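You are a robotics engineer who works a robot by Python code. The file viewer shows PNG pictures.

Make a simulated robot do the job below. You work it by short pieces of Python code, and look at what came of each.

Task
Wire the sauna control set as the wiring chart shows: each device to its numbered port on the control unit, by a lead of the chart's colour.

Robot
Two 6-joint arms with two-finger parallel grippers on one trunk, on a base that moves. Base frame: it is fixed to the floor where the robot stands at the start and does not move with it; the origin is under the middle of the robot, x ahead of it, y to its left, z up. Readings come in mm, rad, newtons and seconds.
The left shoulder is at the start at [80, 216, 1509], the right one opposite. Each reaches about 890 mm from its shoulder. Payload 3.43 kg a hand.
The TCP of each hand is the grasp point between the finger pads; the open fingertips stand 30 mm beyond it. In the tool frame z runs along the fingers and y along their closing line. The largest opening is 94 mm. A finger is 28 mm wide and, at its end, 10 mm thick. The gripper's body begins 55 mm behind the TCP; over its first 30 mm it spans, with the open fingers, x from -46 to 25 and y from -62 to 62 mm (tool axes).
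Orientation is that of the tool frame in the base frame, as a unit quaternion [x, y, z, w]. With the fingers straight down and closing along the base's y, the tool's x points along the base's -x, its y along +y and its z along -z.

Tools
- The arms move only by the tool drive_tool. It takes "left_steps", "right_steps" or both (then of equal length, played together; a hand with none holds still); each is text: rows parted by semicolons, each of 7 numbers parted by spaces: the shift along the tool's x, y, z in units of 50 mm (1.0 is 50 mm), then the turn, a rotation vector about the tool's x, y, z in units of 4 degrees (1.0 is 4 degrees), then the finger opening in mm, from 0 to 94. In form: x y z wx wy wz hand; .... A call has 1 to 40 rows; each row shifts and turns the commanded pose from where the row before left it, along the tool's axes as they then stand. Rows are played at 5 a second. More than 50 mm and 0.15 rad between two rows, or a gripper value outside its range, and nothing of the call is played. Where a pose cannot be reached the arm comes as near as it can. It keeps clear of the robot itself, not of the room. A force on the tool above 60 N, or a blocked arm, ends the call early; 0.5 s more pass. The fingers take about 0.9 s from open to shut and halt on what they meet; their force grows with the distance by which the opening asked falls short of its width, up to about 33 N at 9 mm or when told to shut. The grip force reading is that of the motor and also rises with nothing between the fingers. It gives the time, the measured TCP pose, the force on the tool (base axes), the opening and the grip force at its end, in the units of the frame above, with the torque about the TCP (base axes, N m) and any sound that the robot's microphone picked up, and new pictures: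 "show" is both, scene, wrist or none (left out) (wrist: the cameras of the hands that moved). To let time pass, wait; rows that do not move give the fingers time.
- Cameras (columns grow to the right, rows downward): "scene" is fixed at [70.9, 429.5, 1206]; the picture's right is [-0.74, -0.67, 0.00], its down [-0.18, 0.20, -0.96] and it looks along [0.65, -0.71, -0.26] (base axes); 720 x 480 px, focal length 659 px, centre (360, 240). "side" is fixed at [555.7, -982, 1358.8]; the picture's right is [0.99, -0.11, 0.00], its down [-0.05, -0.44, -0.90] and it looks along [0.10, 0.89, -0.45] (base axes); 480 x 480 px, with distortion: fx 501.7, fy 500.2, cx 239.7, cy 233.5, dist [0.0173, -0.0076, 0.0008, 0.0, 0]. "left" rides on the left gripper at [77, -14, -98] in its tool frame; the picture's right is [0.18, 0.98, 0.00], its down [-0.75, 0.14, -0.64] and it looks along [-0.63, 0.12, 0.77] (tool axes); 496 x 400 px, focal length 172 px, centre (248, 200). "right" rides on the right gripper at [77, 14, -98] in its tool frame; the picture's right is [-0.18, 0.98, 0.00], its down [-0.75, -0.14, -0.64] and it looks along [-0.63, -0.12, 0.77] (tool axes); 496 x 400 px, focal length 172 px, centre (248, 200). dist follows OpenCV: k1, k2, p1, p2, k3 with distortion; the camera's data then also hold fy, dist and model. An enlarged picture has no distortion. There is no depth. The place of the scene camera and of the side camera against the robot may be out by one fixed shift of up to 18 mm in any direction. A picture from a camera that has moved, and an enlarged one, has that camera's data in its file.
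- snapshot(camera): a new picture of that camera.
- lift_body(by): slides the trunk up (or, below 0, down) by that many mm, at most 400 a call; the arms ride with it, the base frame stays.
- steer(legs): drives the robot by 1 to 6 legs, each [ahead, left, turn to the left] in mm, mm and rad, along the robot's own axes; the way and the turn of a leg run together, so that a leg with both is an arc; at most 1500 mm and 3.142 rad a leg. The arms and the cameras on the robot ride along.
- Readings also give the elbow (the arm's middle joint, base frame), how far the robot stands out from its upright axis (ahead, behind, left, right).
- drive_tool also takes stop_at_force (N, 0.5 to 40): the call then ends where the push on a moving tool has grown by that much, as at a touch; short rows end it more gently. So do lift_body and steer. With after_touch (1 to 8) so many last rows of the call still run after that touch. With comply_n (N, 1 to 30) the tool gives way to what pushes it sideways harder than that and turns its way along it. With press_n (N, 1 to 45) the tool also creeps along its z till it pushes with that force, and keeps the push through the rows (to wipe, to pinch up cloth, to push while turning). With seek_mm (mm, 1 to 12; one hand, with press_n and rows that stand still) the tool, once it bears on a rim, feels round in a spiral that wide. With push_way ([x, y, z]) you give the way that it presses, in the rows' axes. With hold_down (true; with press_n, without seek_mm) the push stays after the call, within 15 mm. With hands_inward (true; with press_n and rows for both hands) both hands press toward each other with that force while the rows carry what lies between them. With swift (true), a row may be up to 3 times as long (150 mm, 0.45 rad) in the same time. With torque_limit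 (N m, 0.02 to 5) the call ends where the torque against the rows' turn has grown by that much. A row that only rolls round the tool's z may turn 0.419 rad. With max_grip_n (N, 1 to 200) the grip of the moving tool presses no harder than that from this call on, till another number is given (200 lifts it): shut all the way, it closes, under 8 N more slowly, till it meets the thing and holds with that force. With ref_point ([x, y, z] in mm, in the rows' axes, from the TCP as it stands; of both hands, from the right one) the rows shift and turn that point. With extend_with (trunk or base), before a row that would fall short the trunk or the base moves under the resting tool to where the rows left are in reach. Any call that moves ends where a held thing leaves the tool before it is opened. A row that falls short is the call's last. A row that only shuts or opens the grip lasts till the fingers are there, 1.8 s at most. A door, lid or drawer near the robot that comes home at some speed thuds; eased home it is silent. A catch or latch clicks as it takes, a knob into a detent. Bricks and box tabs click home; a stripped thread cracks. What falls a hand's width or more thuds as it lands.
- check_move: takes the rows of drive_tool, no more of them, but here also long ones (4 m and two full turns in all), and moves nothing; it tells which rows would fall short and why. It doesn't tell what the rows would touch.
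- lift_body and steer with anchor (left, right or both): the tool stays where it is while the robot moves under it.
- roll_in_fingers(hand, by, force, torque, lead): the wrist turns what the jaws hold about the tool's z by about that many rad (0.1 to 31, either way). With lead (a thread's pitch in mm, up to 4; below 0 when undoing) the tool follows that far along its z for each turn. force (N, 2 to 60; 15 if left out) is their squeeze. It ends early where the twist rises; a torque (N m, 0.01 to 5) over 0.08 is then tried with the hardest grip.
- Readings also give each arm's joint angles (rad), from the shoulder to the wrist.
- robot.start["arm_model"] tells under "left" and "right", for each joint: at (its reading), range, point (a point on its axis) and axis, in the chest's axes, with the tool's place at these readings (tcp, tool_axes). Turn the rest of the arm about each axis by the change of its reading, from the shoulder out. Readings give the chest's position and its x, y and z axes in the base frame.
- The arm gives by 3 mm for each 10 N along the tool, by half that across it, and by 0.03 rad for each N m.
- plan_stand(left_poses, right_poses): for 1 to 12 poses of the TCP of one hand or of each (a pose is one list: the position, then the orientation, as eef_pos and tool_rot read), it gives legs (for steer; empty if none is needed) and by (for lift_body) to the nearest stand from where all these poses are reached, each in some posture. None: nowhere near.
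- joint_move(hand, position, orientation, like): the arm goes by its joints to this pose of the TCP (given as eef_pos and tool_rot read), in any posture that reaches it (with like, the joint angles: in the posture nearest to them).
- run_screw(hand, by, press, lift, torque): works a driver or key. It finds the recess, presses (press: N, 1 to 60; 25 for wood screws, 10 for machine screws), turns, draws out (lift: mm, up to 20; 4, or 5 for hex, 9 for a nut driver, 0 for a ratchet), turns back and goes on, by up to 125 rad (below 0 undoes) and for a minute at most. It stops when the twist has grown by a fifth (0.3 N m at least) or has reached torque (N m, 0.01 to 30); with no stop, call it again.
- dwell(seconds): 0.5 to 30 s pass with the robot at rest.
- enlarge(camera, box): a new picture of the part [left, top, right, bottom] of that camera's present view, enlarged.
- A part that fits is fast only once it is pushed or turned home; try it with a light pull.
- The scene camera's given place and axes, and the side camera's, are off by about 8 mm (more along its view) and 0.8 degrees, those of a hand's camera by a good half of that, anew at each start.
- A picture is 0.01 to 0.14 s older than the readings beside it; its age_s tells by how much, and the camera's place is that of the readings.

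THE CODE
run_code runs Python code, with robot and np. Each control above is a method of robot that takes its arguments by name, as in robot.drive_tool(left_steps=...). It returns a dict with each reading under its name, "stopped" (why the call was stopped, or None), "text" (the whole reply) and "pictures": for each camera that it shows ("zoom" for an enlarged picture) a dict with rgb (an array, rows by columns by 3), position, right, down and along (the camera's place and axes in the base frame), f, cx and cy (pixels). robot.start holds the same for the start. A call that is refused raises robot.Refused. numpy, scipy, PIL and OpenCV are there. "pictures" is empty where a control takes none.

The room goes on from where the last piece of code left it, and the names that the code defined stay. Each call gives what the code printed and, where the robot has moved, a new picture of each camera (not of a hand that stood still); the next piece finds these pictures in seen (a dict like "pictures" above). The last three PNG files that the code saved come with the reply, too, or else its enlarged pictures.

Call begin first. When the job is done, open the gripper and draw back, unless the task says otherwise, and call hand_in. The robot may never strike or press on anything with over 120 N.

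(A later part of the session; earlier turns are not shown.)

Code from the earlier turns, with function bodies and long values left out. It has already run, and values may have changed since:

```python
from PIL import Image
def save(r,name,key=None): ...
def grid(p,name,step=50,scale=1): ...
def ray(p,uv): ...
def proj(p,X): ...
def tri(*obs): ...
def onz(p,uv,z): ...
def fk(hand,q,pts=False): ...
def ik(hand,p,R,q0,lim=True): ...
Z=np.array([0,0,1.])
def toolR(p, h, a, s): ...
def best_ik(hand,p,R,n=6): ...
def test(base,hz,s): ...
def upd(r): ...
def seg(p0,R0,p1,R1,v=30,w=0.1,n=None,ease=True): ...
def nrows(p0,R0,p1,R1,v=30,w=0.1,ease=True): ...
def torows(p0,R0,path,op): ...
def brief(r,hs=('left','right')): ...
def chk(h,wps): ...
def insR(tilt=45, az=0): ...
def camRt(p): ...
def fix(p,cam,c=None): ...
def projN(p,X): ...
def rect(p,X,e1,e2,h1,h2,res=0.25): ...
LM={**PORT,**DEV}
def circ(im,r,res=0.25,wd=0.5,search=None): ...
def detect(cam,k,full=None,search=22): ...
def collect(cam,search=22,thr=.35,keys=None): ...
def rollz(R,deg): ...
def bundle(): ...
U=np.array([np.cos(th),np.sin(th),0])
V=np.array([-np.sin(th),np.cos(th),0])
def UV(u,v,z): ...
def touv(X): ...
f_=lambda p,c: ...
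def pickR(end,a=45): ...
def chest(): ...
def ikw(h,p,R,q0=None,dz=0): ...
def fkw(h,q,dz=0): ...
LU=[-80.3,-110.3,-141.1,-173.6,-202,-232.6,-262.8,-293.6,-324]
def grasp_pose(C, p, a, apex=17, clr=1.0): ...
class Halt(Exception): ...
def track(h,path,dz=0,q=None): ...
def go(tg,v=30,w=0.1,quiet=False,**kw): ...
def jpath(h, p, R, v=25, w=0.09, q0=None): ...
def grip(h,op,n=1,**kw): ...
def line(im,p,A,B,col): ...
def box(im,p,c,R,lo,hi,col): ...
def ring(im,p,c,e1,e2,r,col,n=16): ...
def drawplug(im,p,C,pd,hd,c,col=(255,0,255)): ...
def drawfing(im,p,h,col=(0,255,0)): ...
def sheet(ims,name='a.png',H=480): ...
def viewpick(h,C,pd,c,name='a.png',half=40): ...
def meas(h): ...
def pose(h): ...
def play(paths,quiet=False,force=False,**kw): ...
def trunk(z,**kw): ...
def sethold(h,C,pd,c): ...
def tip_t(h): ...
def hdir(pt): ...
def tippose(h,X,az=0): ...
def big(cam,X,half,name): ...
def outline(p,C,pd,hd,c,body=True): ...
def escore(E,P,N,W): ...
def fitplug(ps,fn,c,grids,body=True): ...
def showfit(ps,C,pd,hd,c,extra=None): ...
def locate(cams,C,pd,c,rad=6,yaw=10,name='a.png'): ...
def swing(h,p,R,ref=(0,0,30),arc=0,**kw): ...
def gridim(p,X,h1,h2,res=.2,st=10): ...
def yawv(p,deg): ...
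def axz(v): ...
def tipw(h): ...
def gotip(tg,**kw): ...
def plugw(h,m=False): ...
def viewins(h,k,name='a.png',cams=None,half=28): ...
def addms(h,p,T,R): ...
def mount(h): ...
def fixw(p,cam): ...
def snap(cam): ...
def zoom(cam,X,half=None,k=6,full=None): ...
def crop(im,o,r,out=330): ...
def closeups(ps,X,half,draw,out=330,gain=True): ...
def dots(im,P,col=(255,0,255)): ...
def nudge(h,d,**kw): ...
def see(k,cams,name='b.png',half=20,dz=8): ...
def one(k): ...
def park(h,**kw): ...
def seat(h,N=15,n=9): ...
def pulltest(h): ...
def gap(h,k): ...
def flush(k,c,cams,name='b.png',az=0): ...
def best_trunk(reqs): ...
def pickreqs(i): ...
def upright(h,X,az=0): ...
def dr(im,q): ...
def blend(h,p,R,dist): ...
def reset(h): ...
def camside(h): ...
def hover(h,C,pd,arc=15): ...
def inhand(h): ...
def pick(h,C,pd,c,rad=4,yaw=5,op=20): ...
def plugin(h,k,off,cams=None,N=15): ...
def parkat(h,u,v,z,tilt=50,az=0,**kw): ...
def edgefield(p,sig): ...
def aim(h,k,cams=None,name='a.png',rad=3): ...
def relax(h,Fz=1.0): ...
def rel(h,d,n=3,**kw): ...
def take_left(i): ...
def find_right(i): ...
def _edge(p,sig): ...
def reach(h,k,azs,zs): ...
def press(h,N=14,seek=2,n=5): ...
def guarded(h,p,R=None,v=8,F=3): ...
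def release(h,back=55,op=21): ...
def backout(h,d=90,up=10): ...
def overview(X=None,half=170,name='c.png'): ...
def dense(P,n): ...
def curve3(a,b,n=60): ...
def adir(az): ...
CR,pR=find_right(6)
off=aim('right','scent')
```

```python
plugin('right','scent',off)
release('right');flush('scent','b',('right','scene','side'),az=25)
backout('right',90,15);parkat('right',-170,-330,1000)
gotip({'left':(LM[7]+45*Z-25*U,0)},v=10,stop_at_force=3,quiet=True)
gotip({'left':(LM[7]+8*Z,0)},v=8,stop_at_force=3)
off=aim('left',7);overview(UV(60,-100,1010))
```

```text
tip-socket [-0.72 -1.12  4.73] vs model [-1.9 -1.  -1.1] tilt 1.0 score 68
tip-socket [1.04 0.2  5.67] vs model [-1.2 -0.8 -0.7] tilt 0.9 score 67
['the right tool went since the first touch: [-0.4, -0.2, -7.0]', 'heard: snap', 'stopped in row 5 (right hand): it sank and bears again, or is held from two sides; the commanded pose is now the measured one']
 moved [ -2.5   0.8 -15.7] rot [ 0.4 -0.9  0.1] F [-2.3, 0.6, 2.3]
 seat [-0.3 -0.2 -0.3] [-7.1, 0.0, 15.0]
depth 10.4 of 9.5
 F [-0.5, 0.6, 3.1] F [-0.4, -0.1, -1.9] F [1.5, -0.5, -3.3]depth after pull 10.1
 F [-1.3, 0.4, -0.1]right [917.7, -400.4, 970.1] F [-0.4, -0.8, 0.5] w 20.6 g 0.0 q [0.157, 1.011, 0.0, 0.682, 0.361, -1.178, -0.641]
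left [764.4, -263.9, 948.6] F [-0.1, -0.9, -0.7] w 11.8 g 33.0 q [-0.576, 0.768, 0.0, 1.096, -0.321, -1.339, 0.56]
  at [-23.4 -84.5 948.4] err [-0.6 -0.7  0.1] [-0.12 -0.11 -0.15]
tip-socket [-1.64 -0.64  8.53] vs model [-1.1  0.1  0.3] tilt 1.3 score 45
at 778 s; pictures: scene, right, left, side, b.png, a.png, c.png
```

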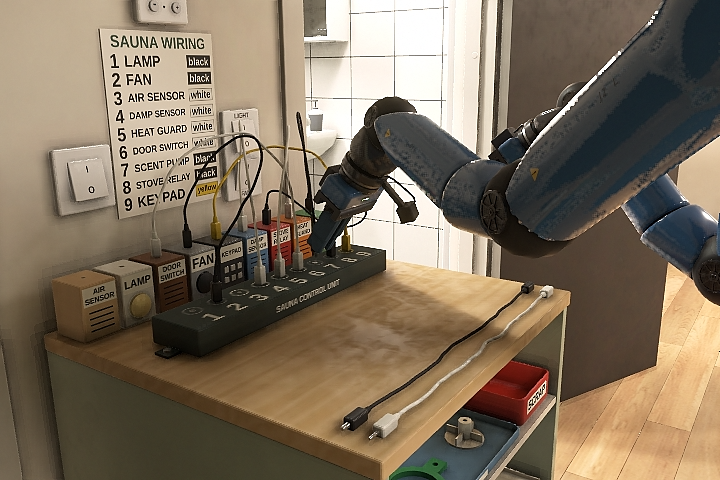

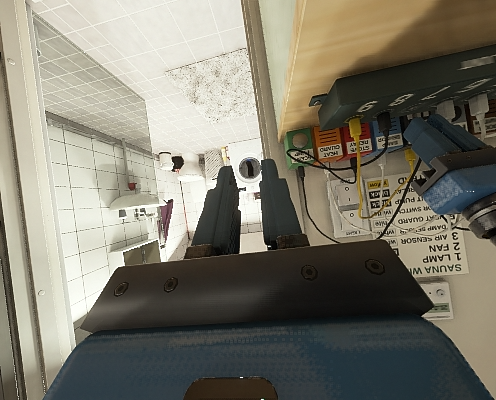

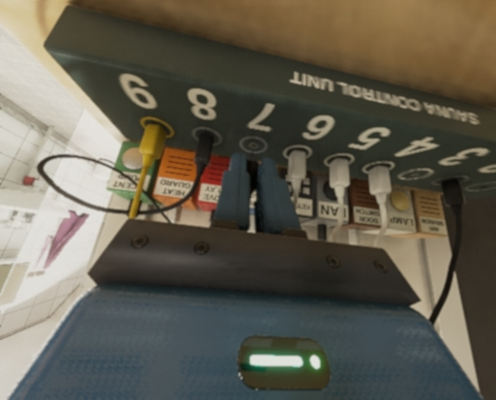

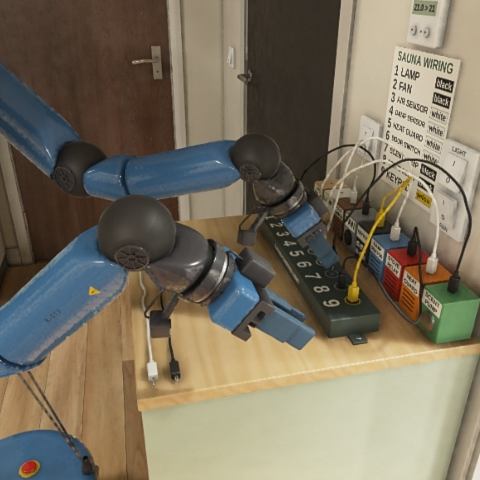

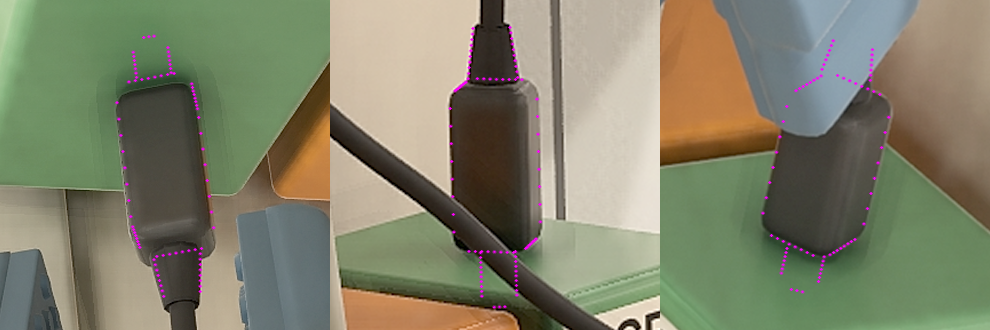

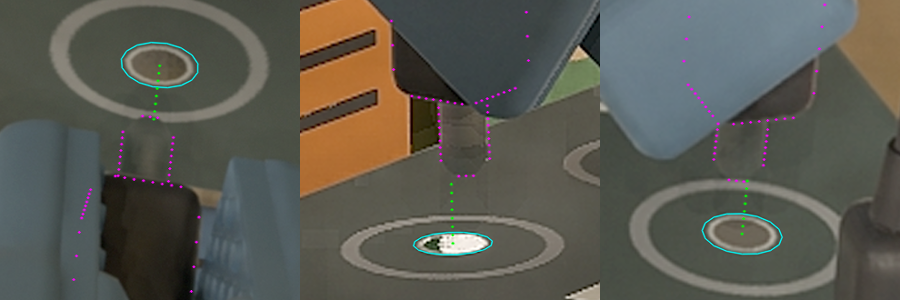

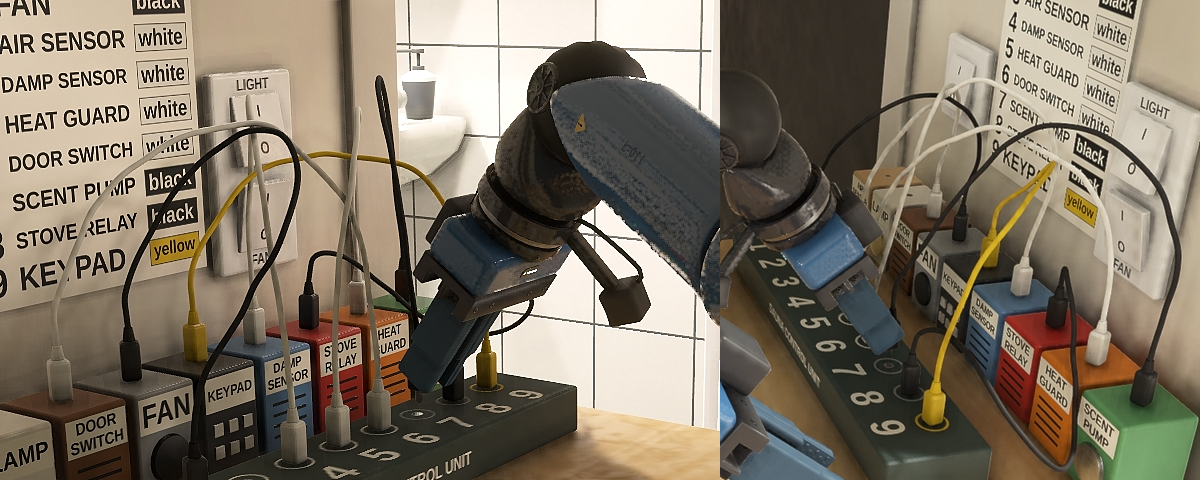

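```python
plugin('left',7,off)
release('left');flush(7,'b',('left','scene','side'))
backout('left',45,0)
trunk(1390,anchor='both')
parkat('left',-220,215,950);parkat('right',-220,-260,975)
trunk(1507);overview(UV(60,-50,1000))
```

```text
tip-socket [0.47 0.58 4.92] vs model [-0.4  0.5 -0.1] tilt -1.1 score 44
['the left tool went since the first touch: [0.1, -0.2, -6.8]', 'heard: snap', 'stopped in row 5 (left hand): it sank and bears again, or is held from two sides; the commanded pose is now the measured one']
 moved [  0.5   0.5 -14.4] rot [-0.1 -0.2  0.1] F [-2.3, 0.8, 2.6]
 seat [-0.5 -0.1 -0.3] [-6.2, 2.5, 14.1]
depth 9.8 of 9.5
 F [-1.3, -2.4, 2.8] F [-0.4, -1.8, -1.3] F [0.2, 2.2, -5.6]depth after pull 9.4
 F [0.8, -0.1, 1.9]left [764.2, -261.2, 928.4] F [-0.2, -0.5, -0.2] w 20.5 g 0.1 q [-0.574, 0.754, 0.0, 1.061, -0.328, -1.283, 0.579]
trunk 1388.2 [-98. -81. 975.] [-169. -328.  999.]
trunk 1508.1 [-221.  214. 1069.] [-222. -260. 1094.]
at 804 s; pictures: scene, right, left, side, a.png, b.png, c.png
```

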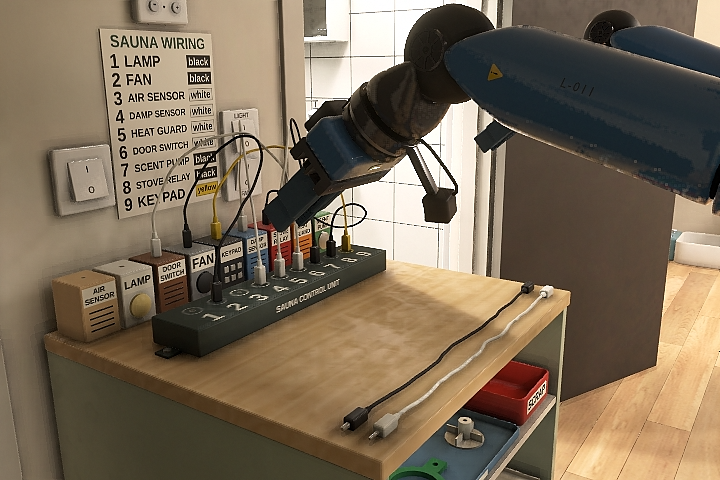

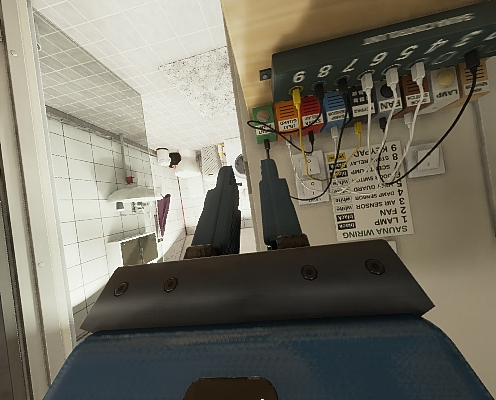

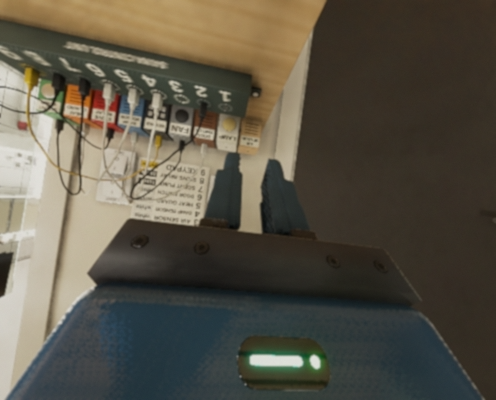

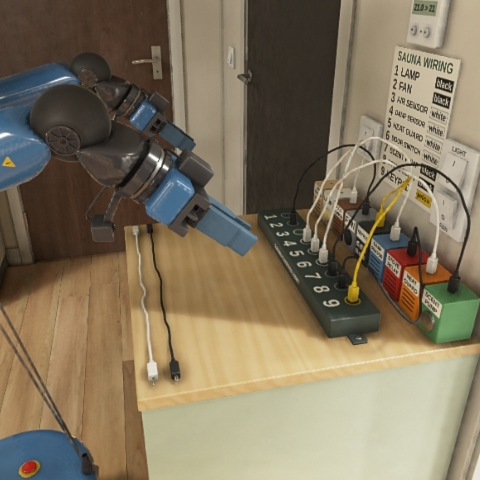

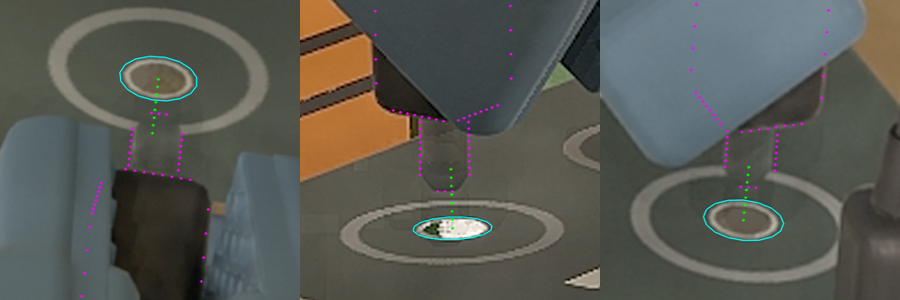

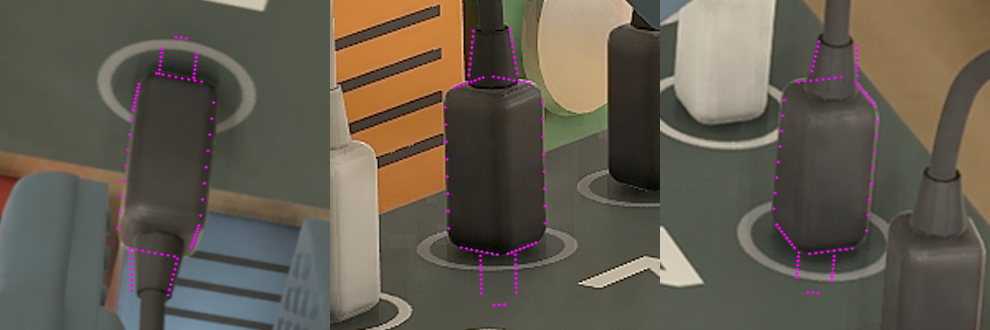

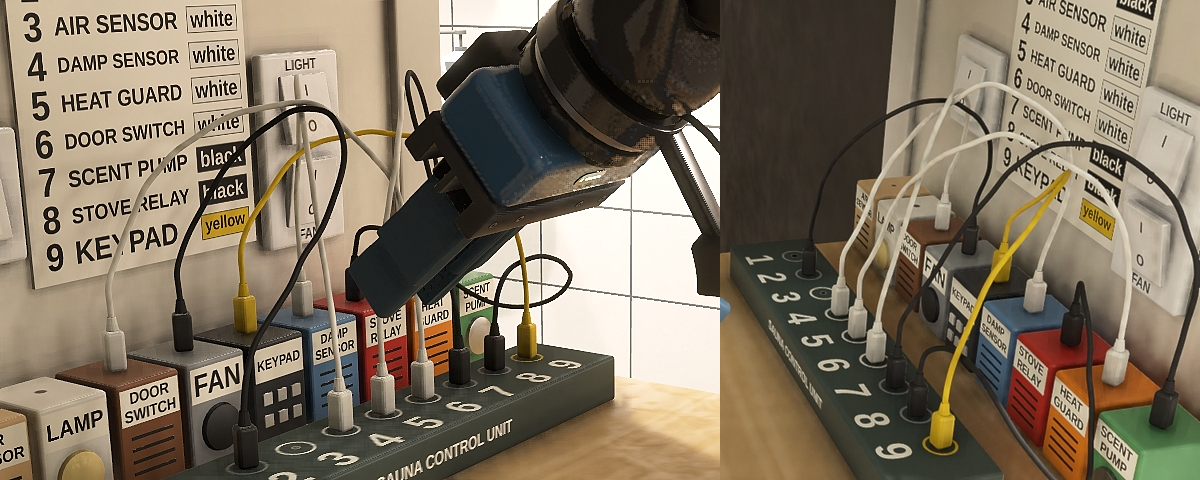

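```python
take_left(7)
upright('left',UV(LU[7]+5,165,925))
CR,pR=find_right(7)
```

```text
plug [-294.6  231.5  866.3] yaw 0.5 score 40
plug [-292.8  230.9  866.3] yaw -0.1 score 27
down [-0.2 -0.2 -0.1] [-0.1, 0.4, 0.7]
left [459.0, -10.2, 889.5] F [0.4, -0.4, 0.6] w 12.0 g 32.9 q [-0.52, 0.244, 0.0, 0.923, -0.796, -1.724, -0.937]
in hand: shift [ 1.  -0.1] score 17 finger clearance 4.4
left [446.6, -54.4, 971.7] F [-0.3, -0.9, -0.1] w 12.0 g 32.5 q [-0.337, -0.367, 0.0, 1.998, -0.216, -1.056, 0.377]
  at [-311.1  165.   971.7] err [ 0.2 -0.   0.2] [ 0.1   0.02 -0.37]
plug [-288.7 -226.2  865.5] yaw -5.0 score 44
at 830 s; pictures: scene, right, left, side, b.png, a.png
```

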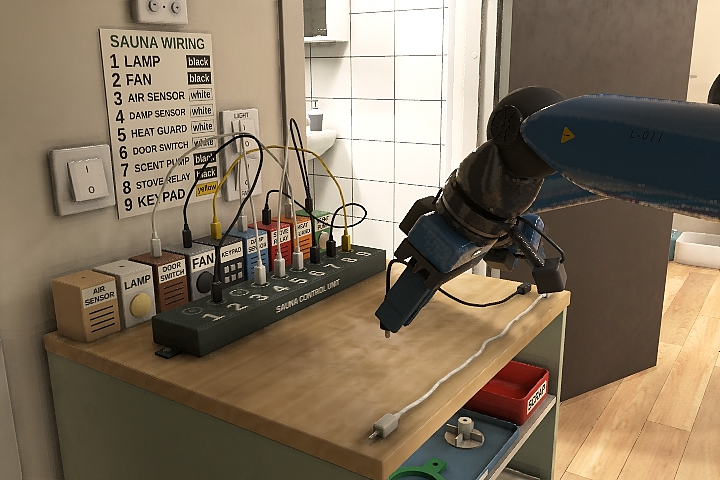

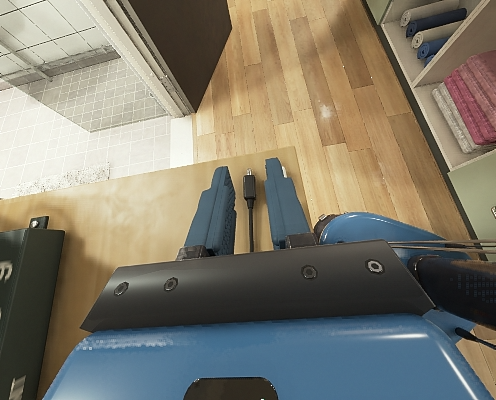

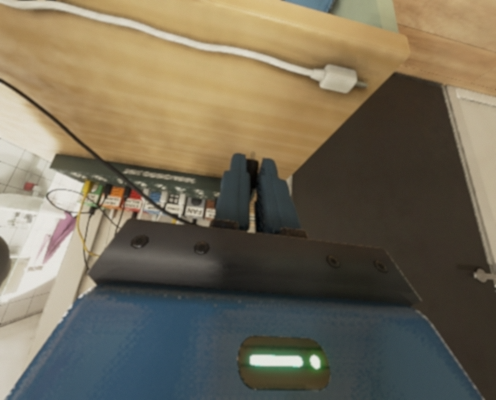

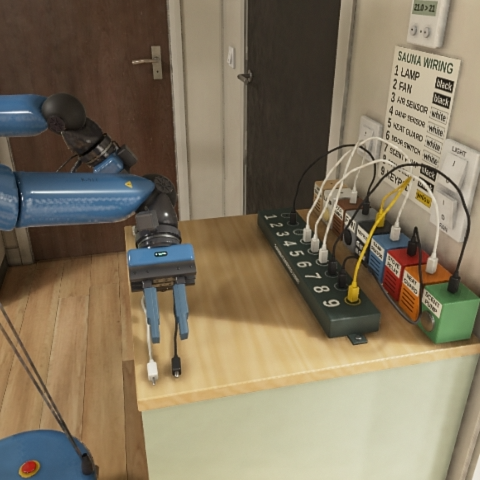

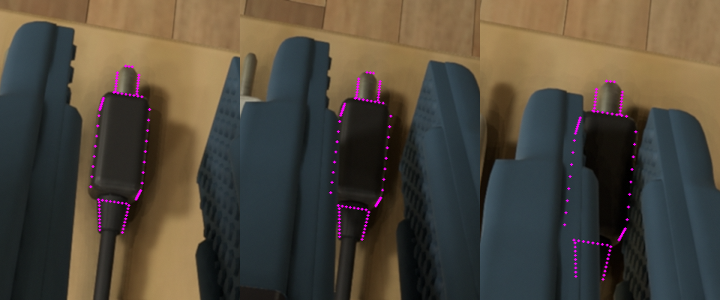

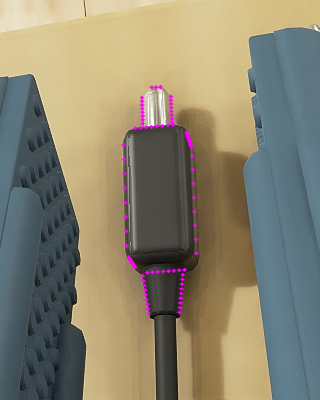

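```python
pick('right',CR,pR,'b',rad=2,yaw=0);Image.open('a.png').save('b.png')
upright('right',UV(-250,-120,945))
gotip({'left':(UV(-20,240,1005),-20),'right':(UV(-70,0,995),0)},quiet=True)
trunk(1340,anchor='both')
gotip({'left':(LM['lamp']+50*Z-25*adir(-20),-20),'right':(UV(-55,20,985),0)},v=15,quiet=True)
trunk(1300,anchor='both')
gotip({'left':(LM['lamp']+8*Z,-20)},v=8,stop_at_force=4)
off=aim('left','lamp');overview(UV(60,100,1020))
reach('right',1,(0,-10,-20,-30),(1300,1260))
```

```text
plug [-288.6 -226.3  865.5] yaw -5.1 score 44
plug [-289.7 -225.4  865.5] yaw -5.5 score 34
down [ 0.5 -0.3 -0.1] [1.0, -0.1, -0.4]
right [520.0, -416.2, 888.7] F [-1.3, 0.1, 0.7] w 11.9 g 32.8 q [-0.401, 0.236, 0.0, 0.935, -0.815, -1.703, -0.958]
in hand: shift [ 0.3 -0.1] score 19 finger clearance 3.7
right [522.6, -331.8, 990.1] F [0.7, 0.0, 0.5] w 12.0 g 33.4 q [-0.279, -0.267, 0.0, 1.981, -0.176, -1.129, 0.304]
  at [-272.9 -120.1  990.2] err [-0.2 -0.1 -0.6] [-0.17  0.09  0.15]
trunk 1339.4 [ -40.  247. 1051.] [ -90.    0. 1041.]
trunk 1302.3 [  80.  190. 1031.] [ -79.   19. 1029.]
left [857.0, 19.9, 987.8] F [-1.5, 1.1, 0.0] w 11.9 g 33.0 q [-0.026, 0.956, 0.0, 0.838, 0.197, -1.215, -0.333]
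  at [105.8 182.7 988.3] err [-0.4  1.1 -0.6] [-0.1  -0.06  0.12]
tip-socket [-0.54  1.16  8.74] vs model [-0.3  0.1  1.3] tilt 0.8 score 69
right 1 0   z1300 e0 elbow 0.87 m0.79  z1260 e0 elbow 0.97 m0.68
right 1 -10   z1300 e0 elbow 0.71 m0.68  z1260 e0 elbow 0.83 m0.66
right 1 -20   z1300 e0 elbow 0.38 m0.34  z1260 e0 elbow 0.61 m0.57
right 1 -30   z1300 e14 elbow 0.22 m0.18  z1260 e6 elbow 0.22 m0.18
at 858 s; pictures: scene, right, left, side, b.png, a.png, c.png
```

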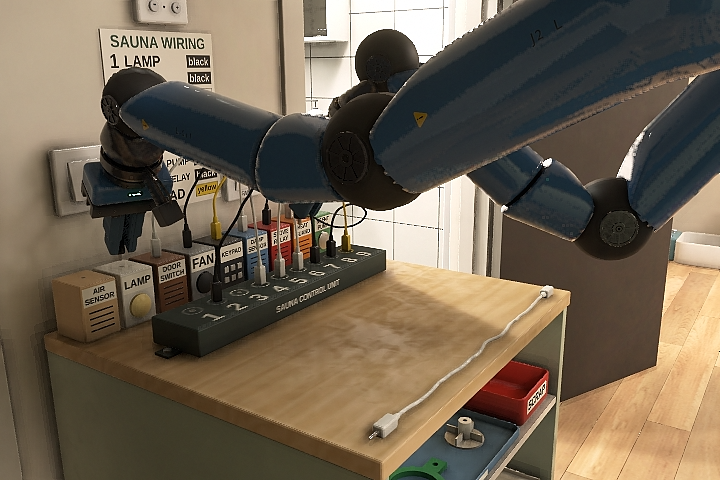

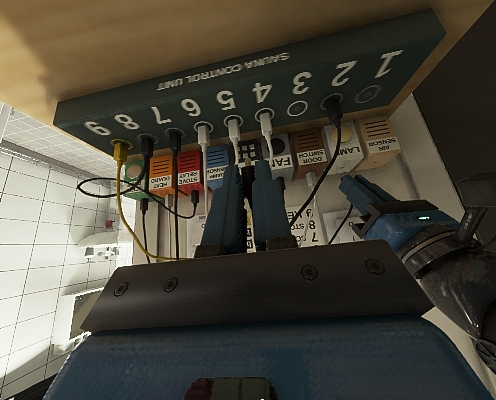

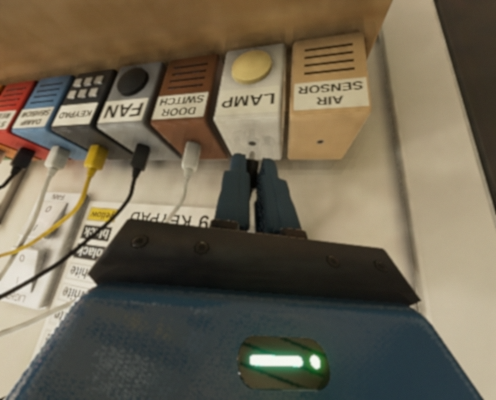

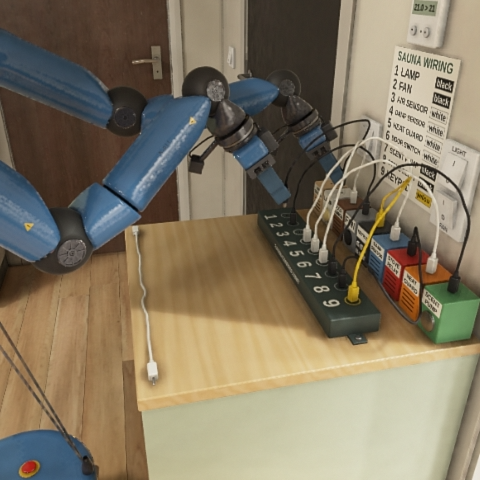

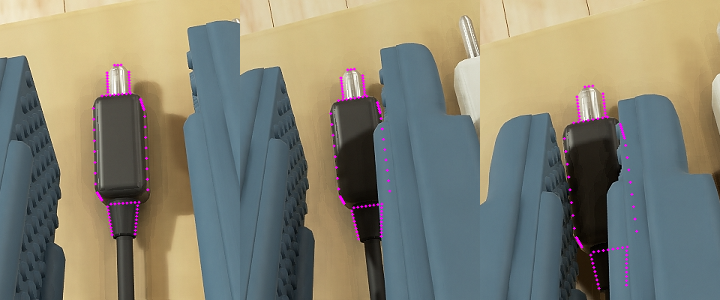

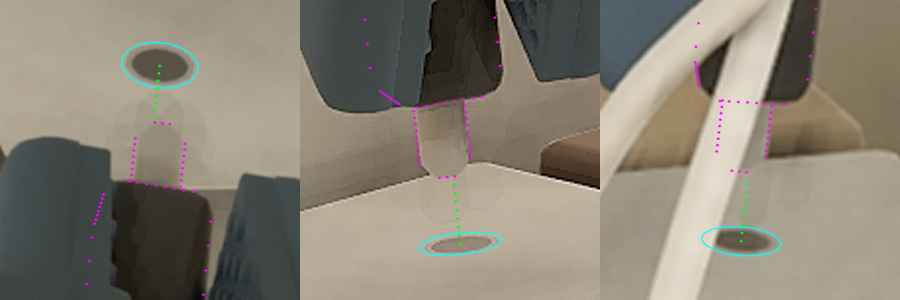

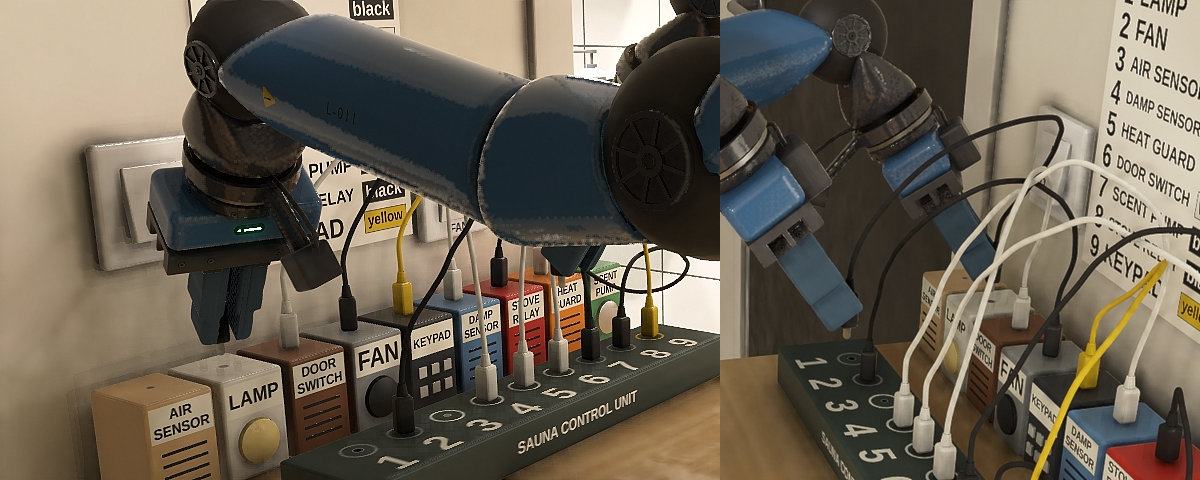

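```python
plugin('left','lamp',off)
release('left');flush('lamp','b',('left','scene','side'),az=-20)
backout('left',100,10);parkat('left',-60,420,1070,tilt=55,az=10)
gotip({'right':(UV(-50,150,945),-12)},v=15,quiet=True)
gotip({'right':(LM[1]+25*Z-10*U,-12)},v=12,quiet=True)
gotip({'right':(LM[1]+8*Z,-12)},v=8,stop_at_force=4)
off=aim('right',1);overview(UV(60,100,1020))
```

```text
tip-socket [ 0.16 -0.63  4.76] vs model [-0.2 -0.7  0.2] tilt 2.7 score 73
['the left tool went since the first touch: [-0.5, -0.1, -7.0]', 'heard: snap', 'stopped in row 5 (left hand): it sank and bears again, or is held from two sides; the commanded pose is now the measured one']
 moved [  0.2   0.4 -15.5] rot [ 0.3 -0.9  0.1] F [-0.5, -1.0, 1.5]
 seat [-0.5  0.1 -0.3] [-4.3, -0.5, 14.2]
depth 11.0 of 9.5
 F [-1.6, -0.3, 4.9] F [-0.1, -0.8, -1.5] F [-0.3, 1.1, -4.4]depth after pull 10.5
 F [-2.4, -1.6, -1.1]left [857.3, 18.4, 968.7] F [0.5, 0.4, 0.0] w 20.6 g 0.1 q [-0.03, 0.939, 0.0, 0.808, 0.197, -1.154, -0.344]
right [731.1, -6.4, 951.0] F [-0.5, -0.2, 0.1] w 11.9 g 33.4 q [-0.661, 0.951, 0.0, 0.726, -0.478, -1.29, 0.92]
  at [-22.4 173.3 950. ] err [-0.3  0.7  0.7] [-0.05  0.02 -0.12]
tip-socket [-0.53  1.1   9.41] vs model [-0.3  0.4  0.7] tilt 0.1 score 55
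at 886 s; pictures: scene, right, left, side, b.png, a.png, c.png
```

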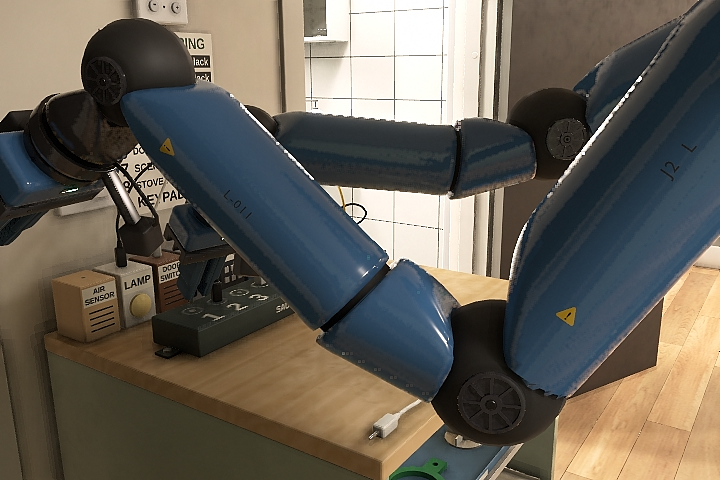

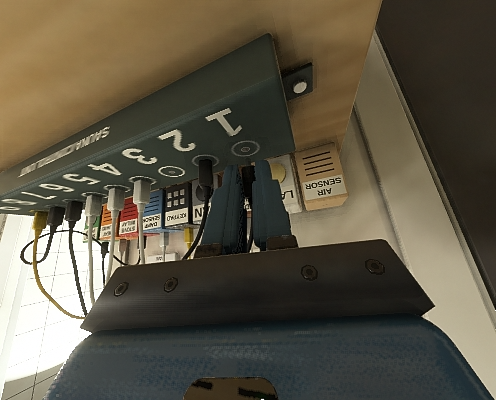

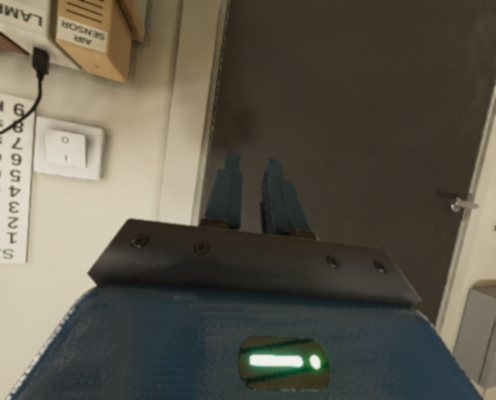

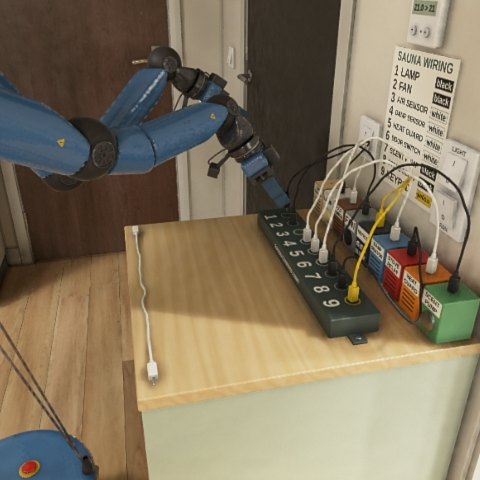

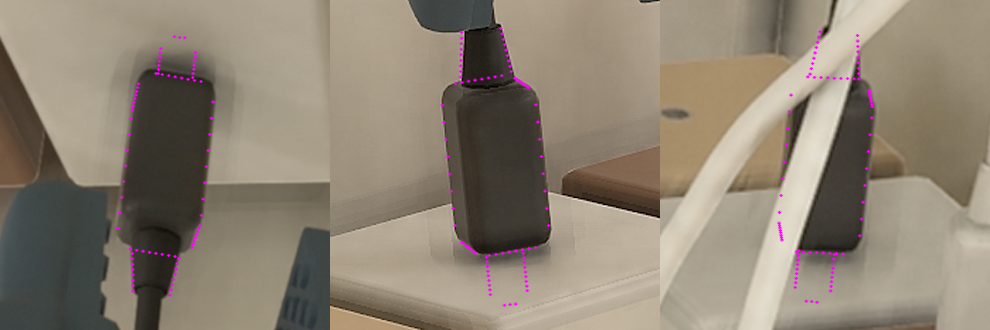

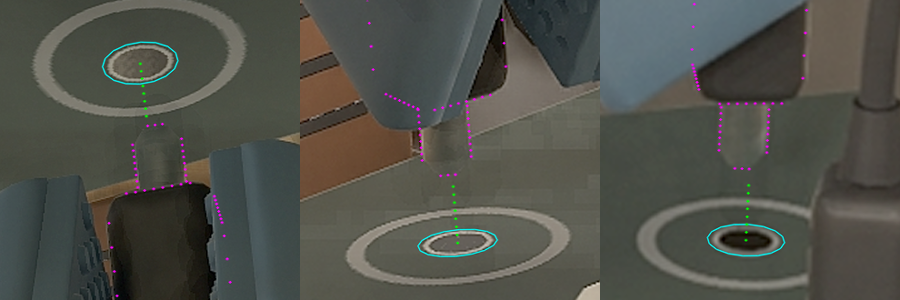

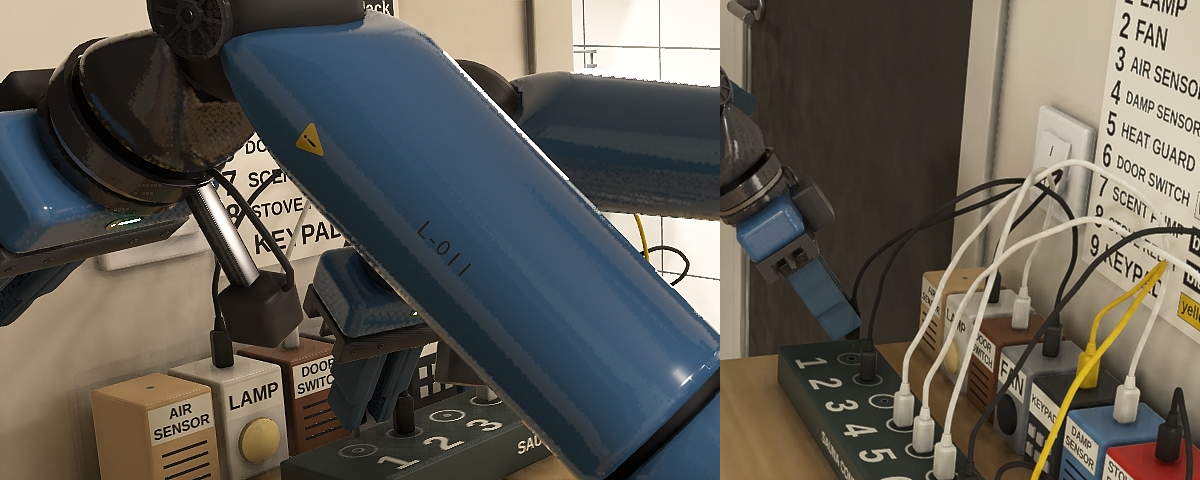

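```python
plugin('right',1,off)
release('right');flush(1,'b',('right','scene','side'),az=-12)
T,R=pose('right');guarded('right',T-50*U-10*V,R,v=12)
trunk(1390,anchor='both')
parkat('right',-220,-260,975);parkat('left',-220,215,950)
trunk(1507);overview(UV(60,50,1000))
```

```text
tip-socket [0.12 1.8  5.47] vs model [0.1 2.1 0.3] tilt 0.2 score 53
tip-socket [-0.54 -0.31  5.12] vs model [0.2 1.5 0.3] tilt 0.4 score 54
['the right tool went since the first touch: [-0.2, 0.3, -6.5]', 'heard: snap', 'stopped in row 5 (right hand): it sank and bears again, or is held from two sides; the commanded pose is now the measured one']
 moved [  0.6   1.2 -15.5] rot [-0.  -1.  -0.2] F [-1.0, -1.0, 3.1]
 seat [-0.3  0.1 -0.2] [-4.2, -4.4, 15.1]
depth 10.6 of 9.5
 F [0.8, 1.7, 4.1] F [-1.0, 0.6, -3.8]depth after pull 10.2
 F [-1.9, -0.3, 0.4]right [732.6, -9.1, 930.0] F [-0.1, -0.3, -0.5] w 20.8 g 0.0 q [-0.66, 0.941, 0.0, 0.679, -0.496, -1.227, 0.951]
trunk 1389.0 [ -60.  419. 1070.] [-102.  169.  974.]
trunk 1507.1 [-222.  215. 1069.] [-221. -261. 1094.]
at 916 s; pictures: scene, right, left, side, a.png, b.png, c.png
```

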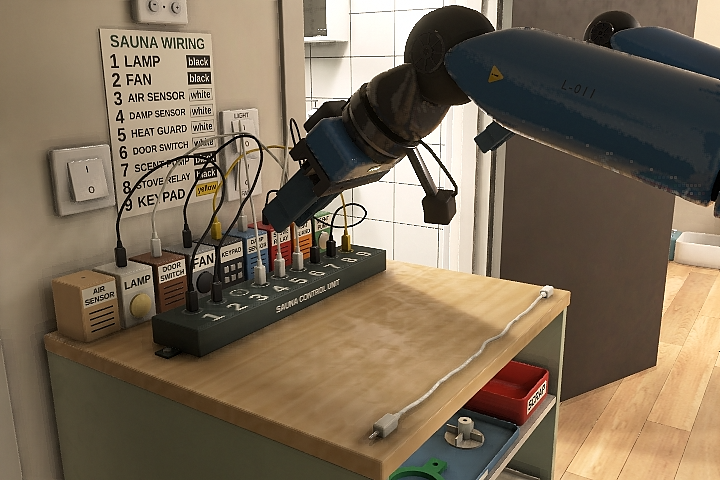

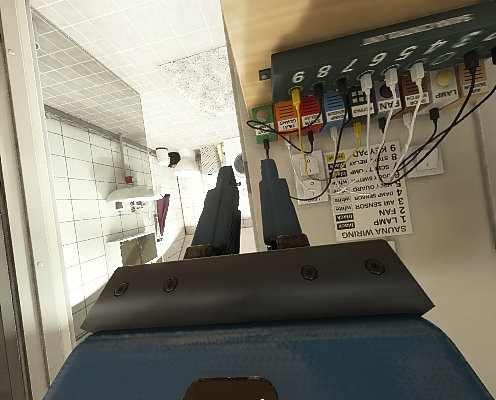

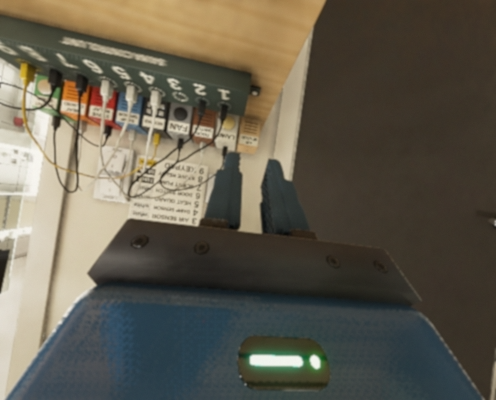

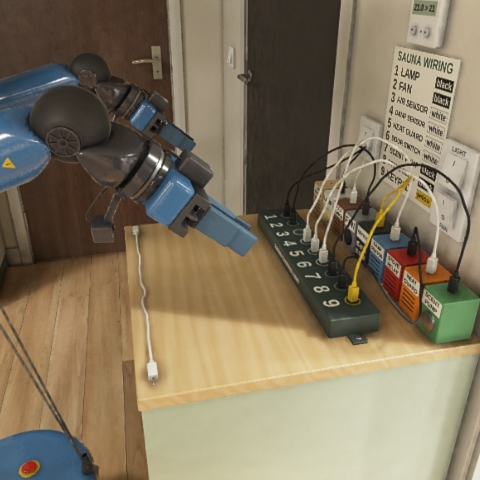

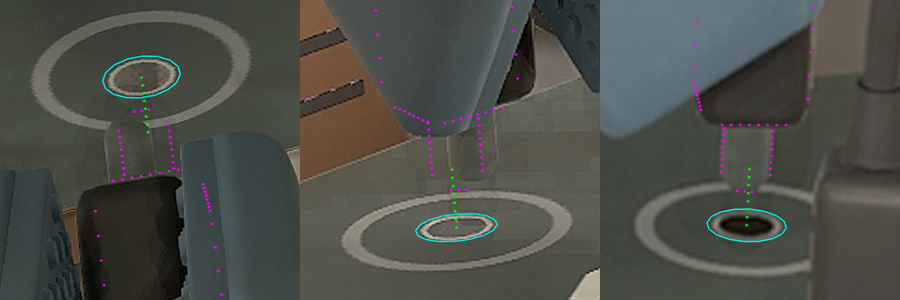

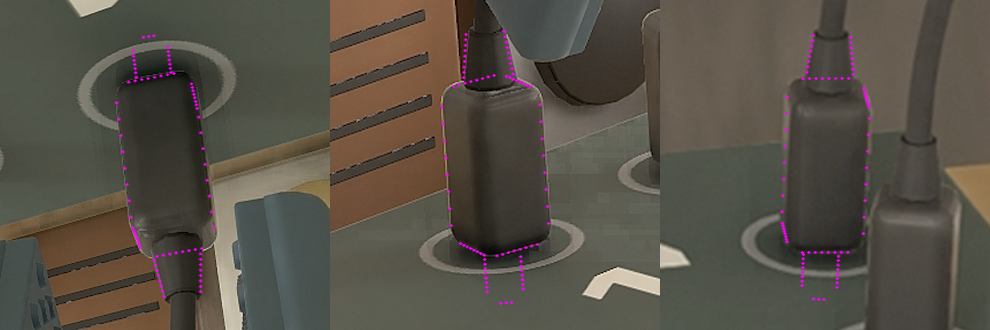

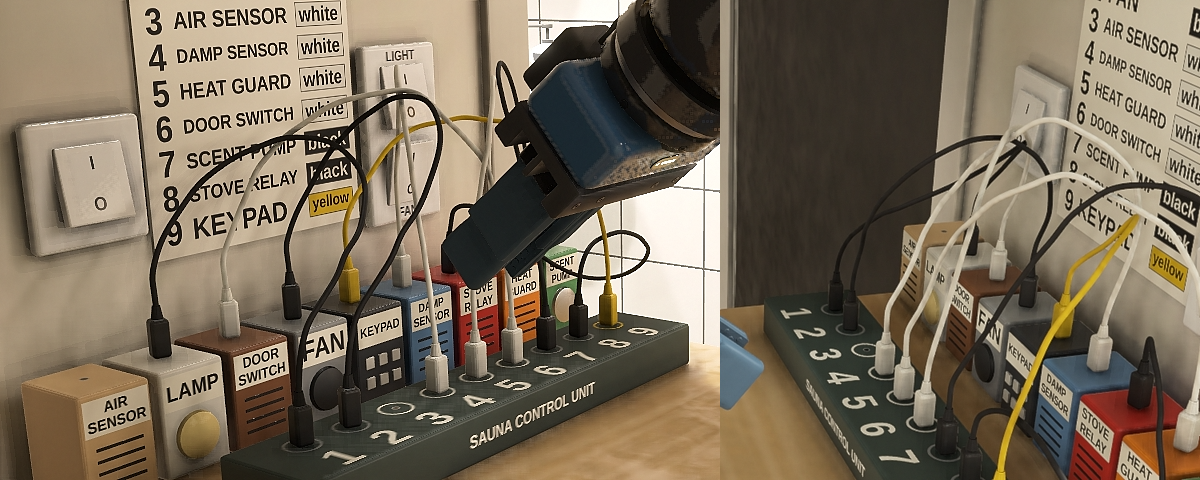

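```python
take_left(8)
T,R=pose('left');go({'left':(T+35*Z-8*V+8*U,R)},v=10,quiet=True)
P=swing('left',*tippose('left',UV(-305,163,922),0),ref=tip_t('left'),arc=14,q0=[0,.4,0,1.8,0,-1.6,0]);print(track('left',P))
play({'left':P})
CR,pR=find_right(8)
```

```text
plug [-325.   227.6  866.3] yaw -0.8 score 43
plug [-325.   227.1  866.3] yaw 1.0 score 35
down [-0.3  0.1 -0.4] [-0.4, 0.9, 3.3]
left [426.8, -17.3, 889.1] F [-2.9, 0.0, 4.5] w 12.1 g 33.1 q [-0.576, 0.155, 0.0, 1.045, -0.78, -1.787, -0.923]
in hand: shift [0.  0.2] score 23 finger clearance 3.5
(array([-0.378, -0.406,  0.   ,  2.03 , -0.244, -1.06 ,  0.435]), np.float64(0.13754669335173086), np.float64(6.861236520874517e-13), np.float64(0.06100188721192934))
left [431.9, -58.2, 971.3] F [0.2, 0.4, 0.0] w 12.1 g 33.2 q [-0.372, -0.408, 0.0, 2.032, -0.241, -1.054, 0.426]
  at [-326.4  163.1  971.4] err [ 1.2  0.3 -0.6] [ 0.12 -0.19 -0.07]
plug [-319.4 -216.   865.5] yaw -6.7 score 50
at 942 s; pictures: scene, right, left, side, b.png, a.png
```

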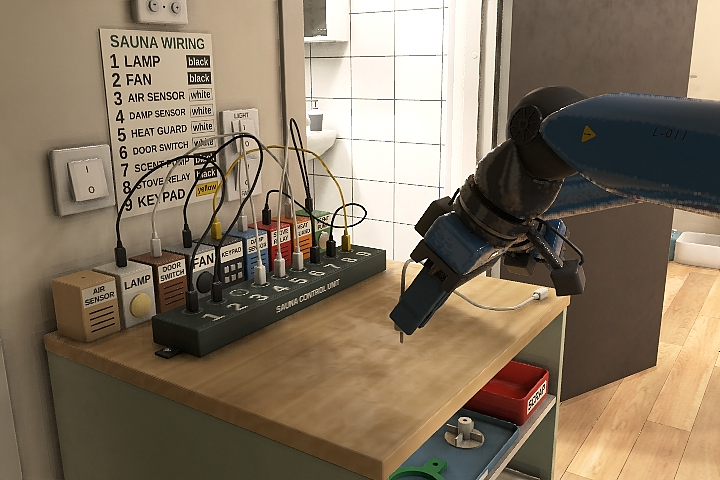

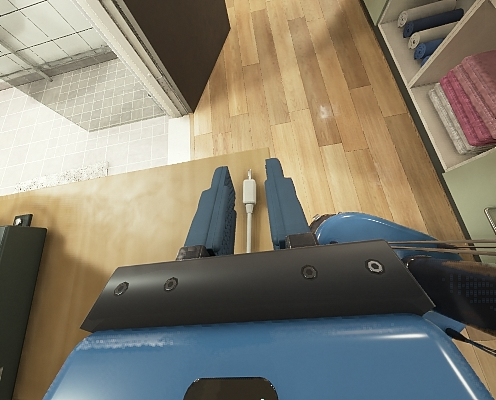

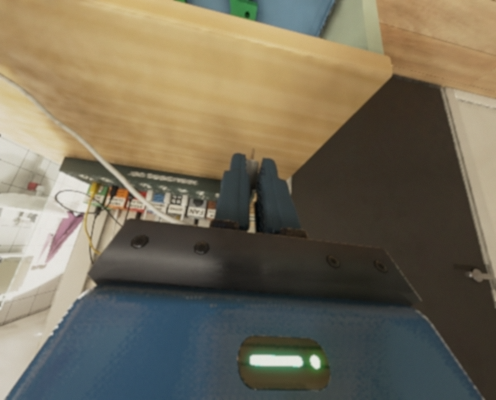

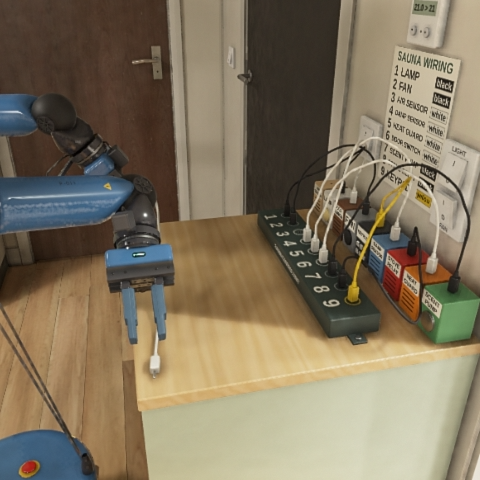

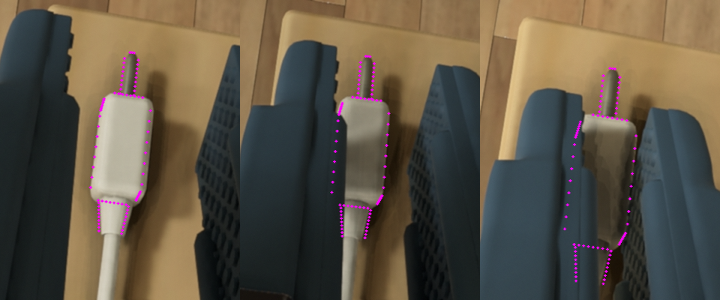

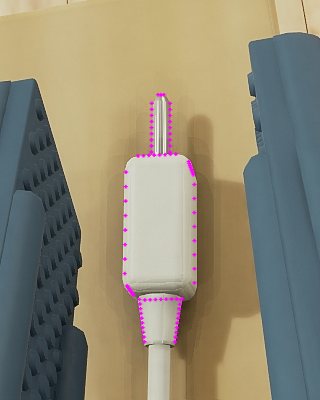

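```python
pick('right',CR,pR,'w',rad=2,yaw=0);Image.open('a.png').save('b.png')
upright('right',UV(-280,-120,945))
gotip({'left':(UV(-20,290,1005),-15),'right':(UV(-70,50,1005),0)},quiet=True)
trunk(1340,anchor='both')
gotip({'left':(LM['air']+55*Z-25*adir(-15),-15),'right':(UV(-55,70,995),0)},v=15,quiet=True)
trunk(1300,anchor='both')
gotip({'left':(LM['air']+8*Z,-15)},v=8,stop_at_force=4)
off=aim('left','air');overview(UV(60,120,1020))
```

```text
plug [-319.5 -216.   865.5] yaw -6.8 score 49
plug [-318.2 -216.7  865.5] yaw -9.5 score 38
STOPPED: stopped in row 6 (right hand): the force on the tool changed by as much as was asked; the commanded pose now lies on the row's line, as far along as the tool got
right [491.5, -410.8, 888.9] F [-0.2, -0.5, 1.0] w 19.9 g 0.1 q [-0.438, 0.185, 0.0, 1.012, -0.773, -1.778, -0.92]
  at [-314.3 -194.3  888.9] err [ 0.6 -0.3  1.4] [ 0.2  -0.08  0.09]
down [ 0.6 -0.3  0.7] [-0.2, -0.5, 1.0]
right [491.8, -410.6, 888.9] F [-0.1, -0.6, 0.5] w 11.6 g 32.8 q [-0.438, 0.185, 0.0, 1.011, -0.773, -1.778, -0.92]
in hand: shift [-0.6 -0.2] score 23 finger clearance 2.8
right [492.4, -336.3, 995.1] F [0.0, 0.0, -0.6] w 11.6 g 32.9 q [-0.311, -0.351, 0.0, 2.068, -0.192, -1.136, 0.339]
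  at [-303.3 -120.5  995. ] err [-0.6 -0.5  0.6] [ 0.11 -0.01  0.24]
trunk 1341.2 [ -41.  297. 1055.] [ -92.   51. 1056.]
trunk 1301.9 [  81.  243. 1041.] [ -78.   69. 1042.]
left [849.6, 74.5, 990.9] F [-0.1, 0.3, 0.0] w 12.0 g 33.0 q [0.045, 0.942, 0.0, 0.873, 0.187, -1.23, -0.319]
  at [105.5 238.2 991.7] err [ 0.   0.7 -1. ] [-0.03 -0.05 -0.09]
tip-socket [-0.43 -0.05  6.93] vs model [-0.6 -0.6 -0.1] tilt 0.4 score 80
at 969 s; pictures: scene, right, left, side, b.png, a.png, c.png
```

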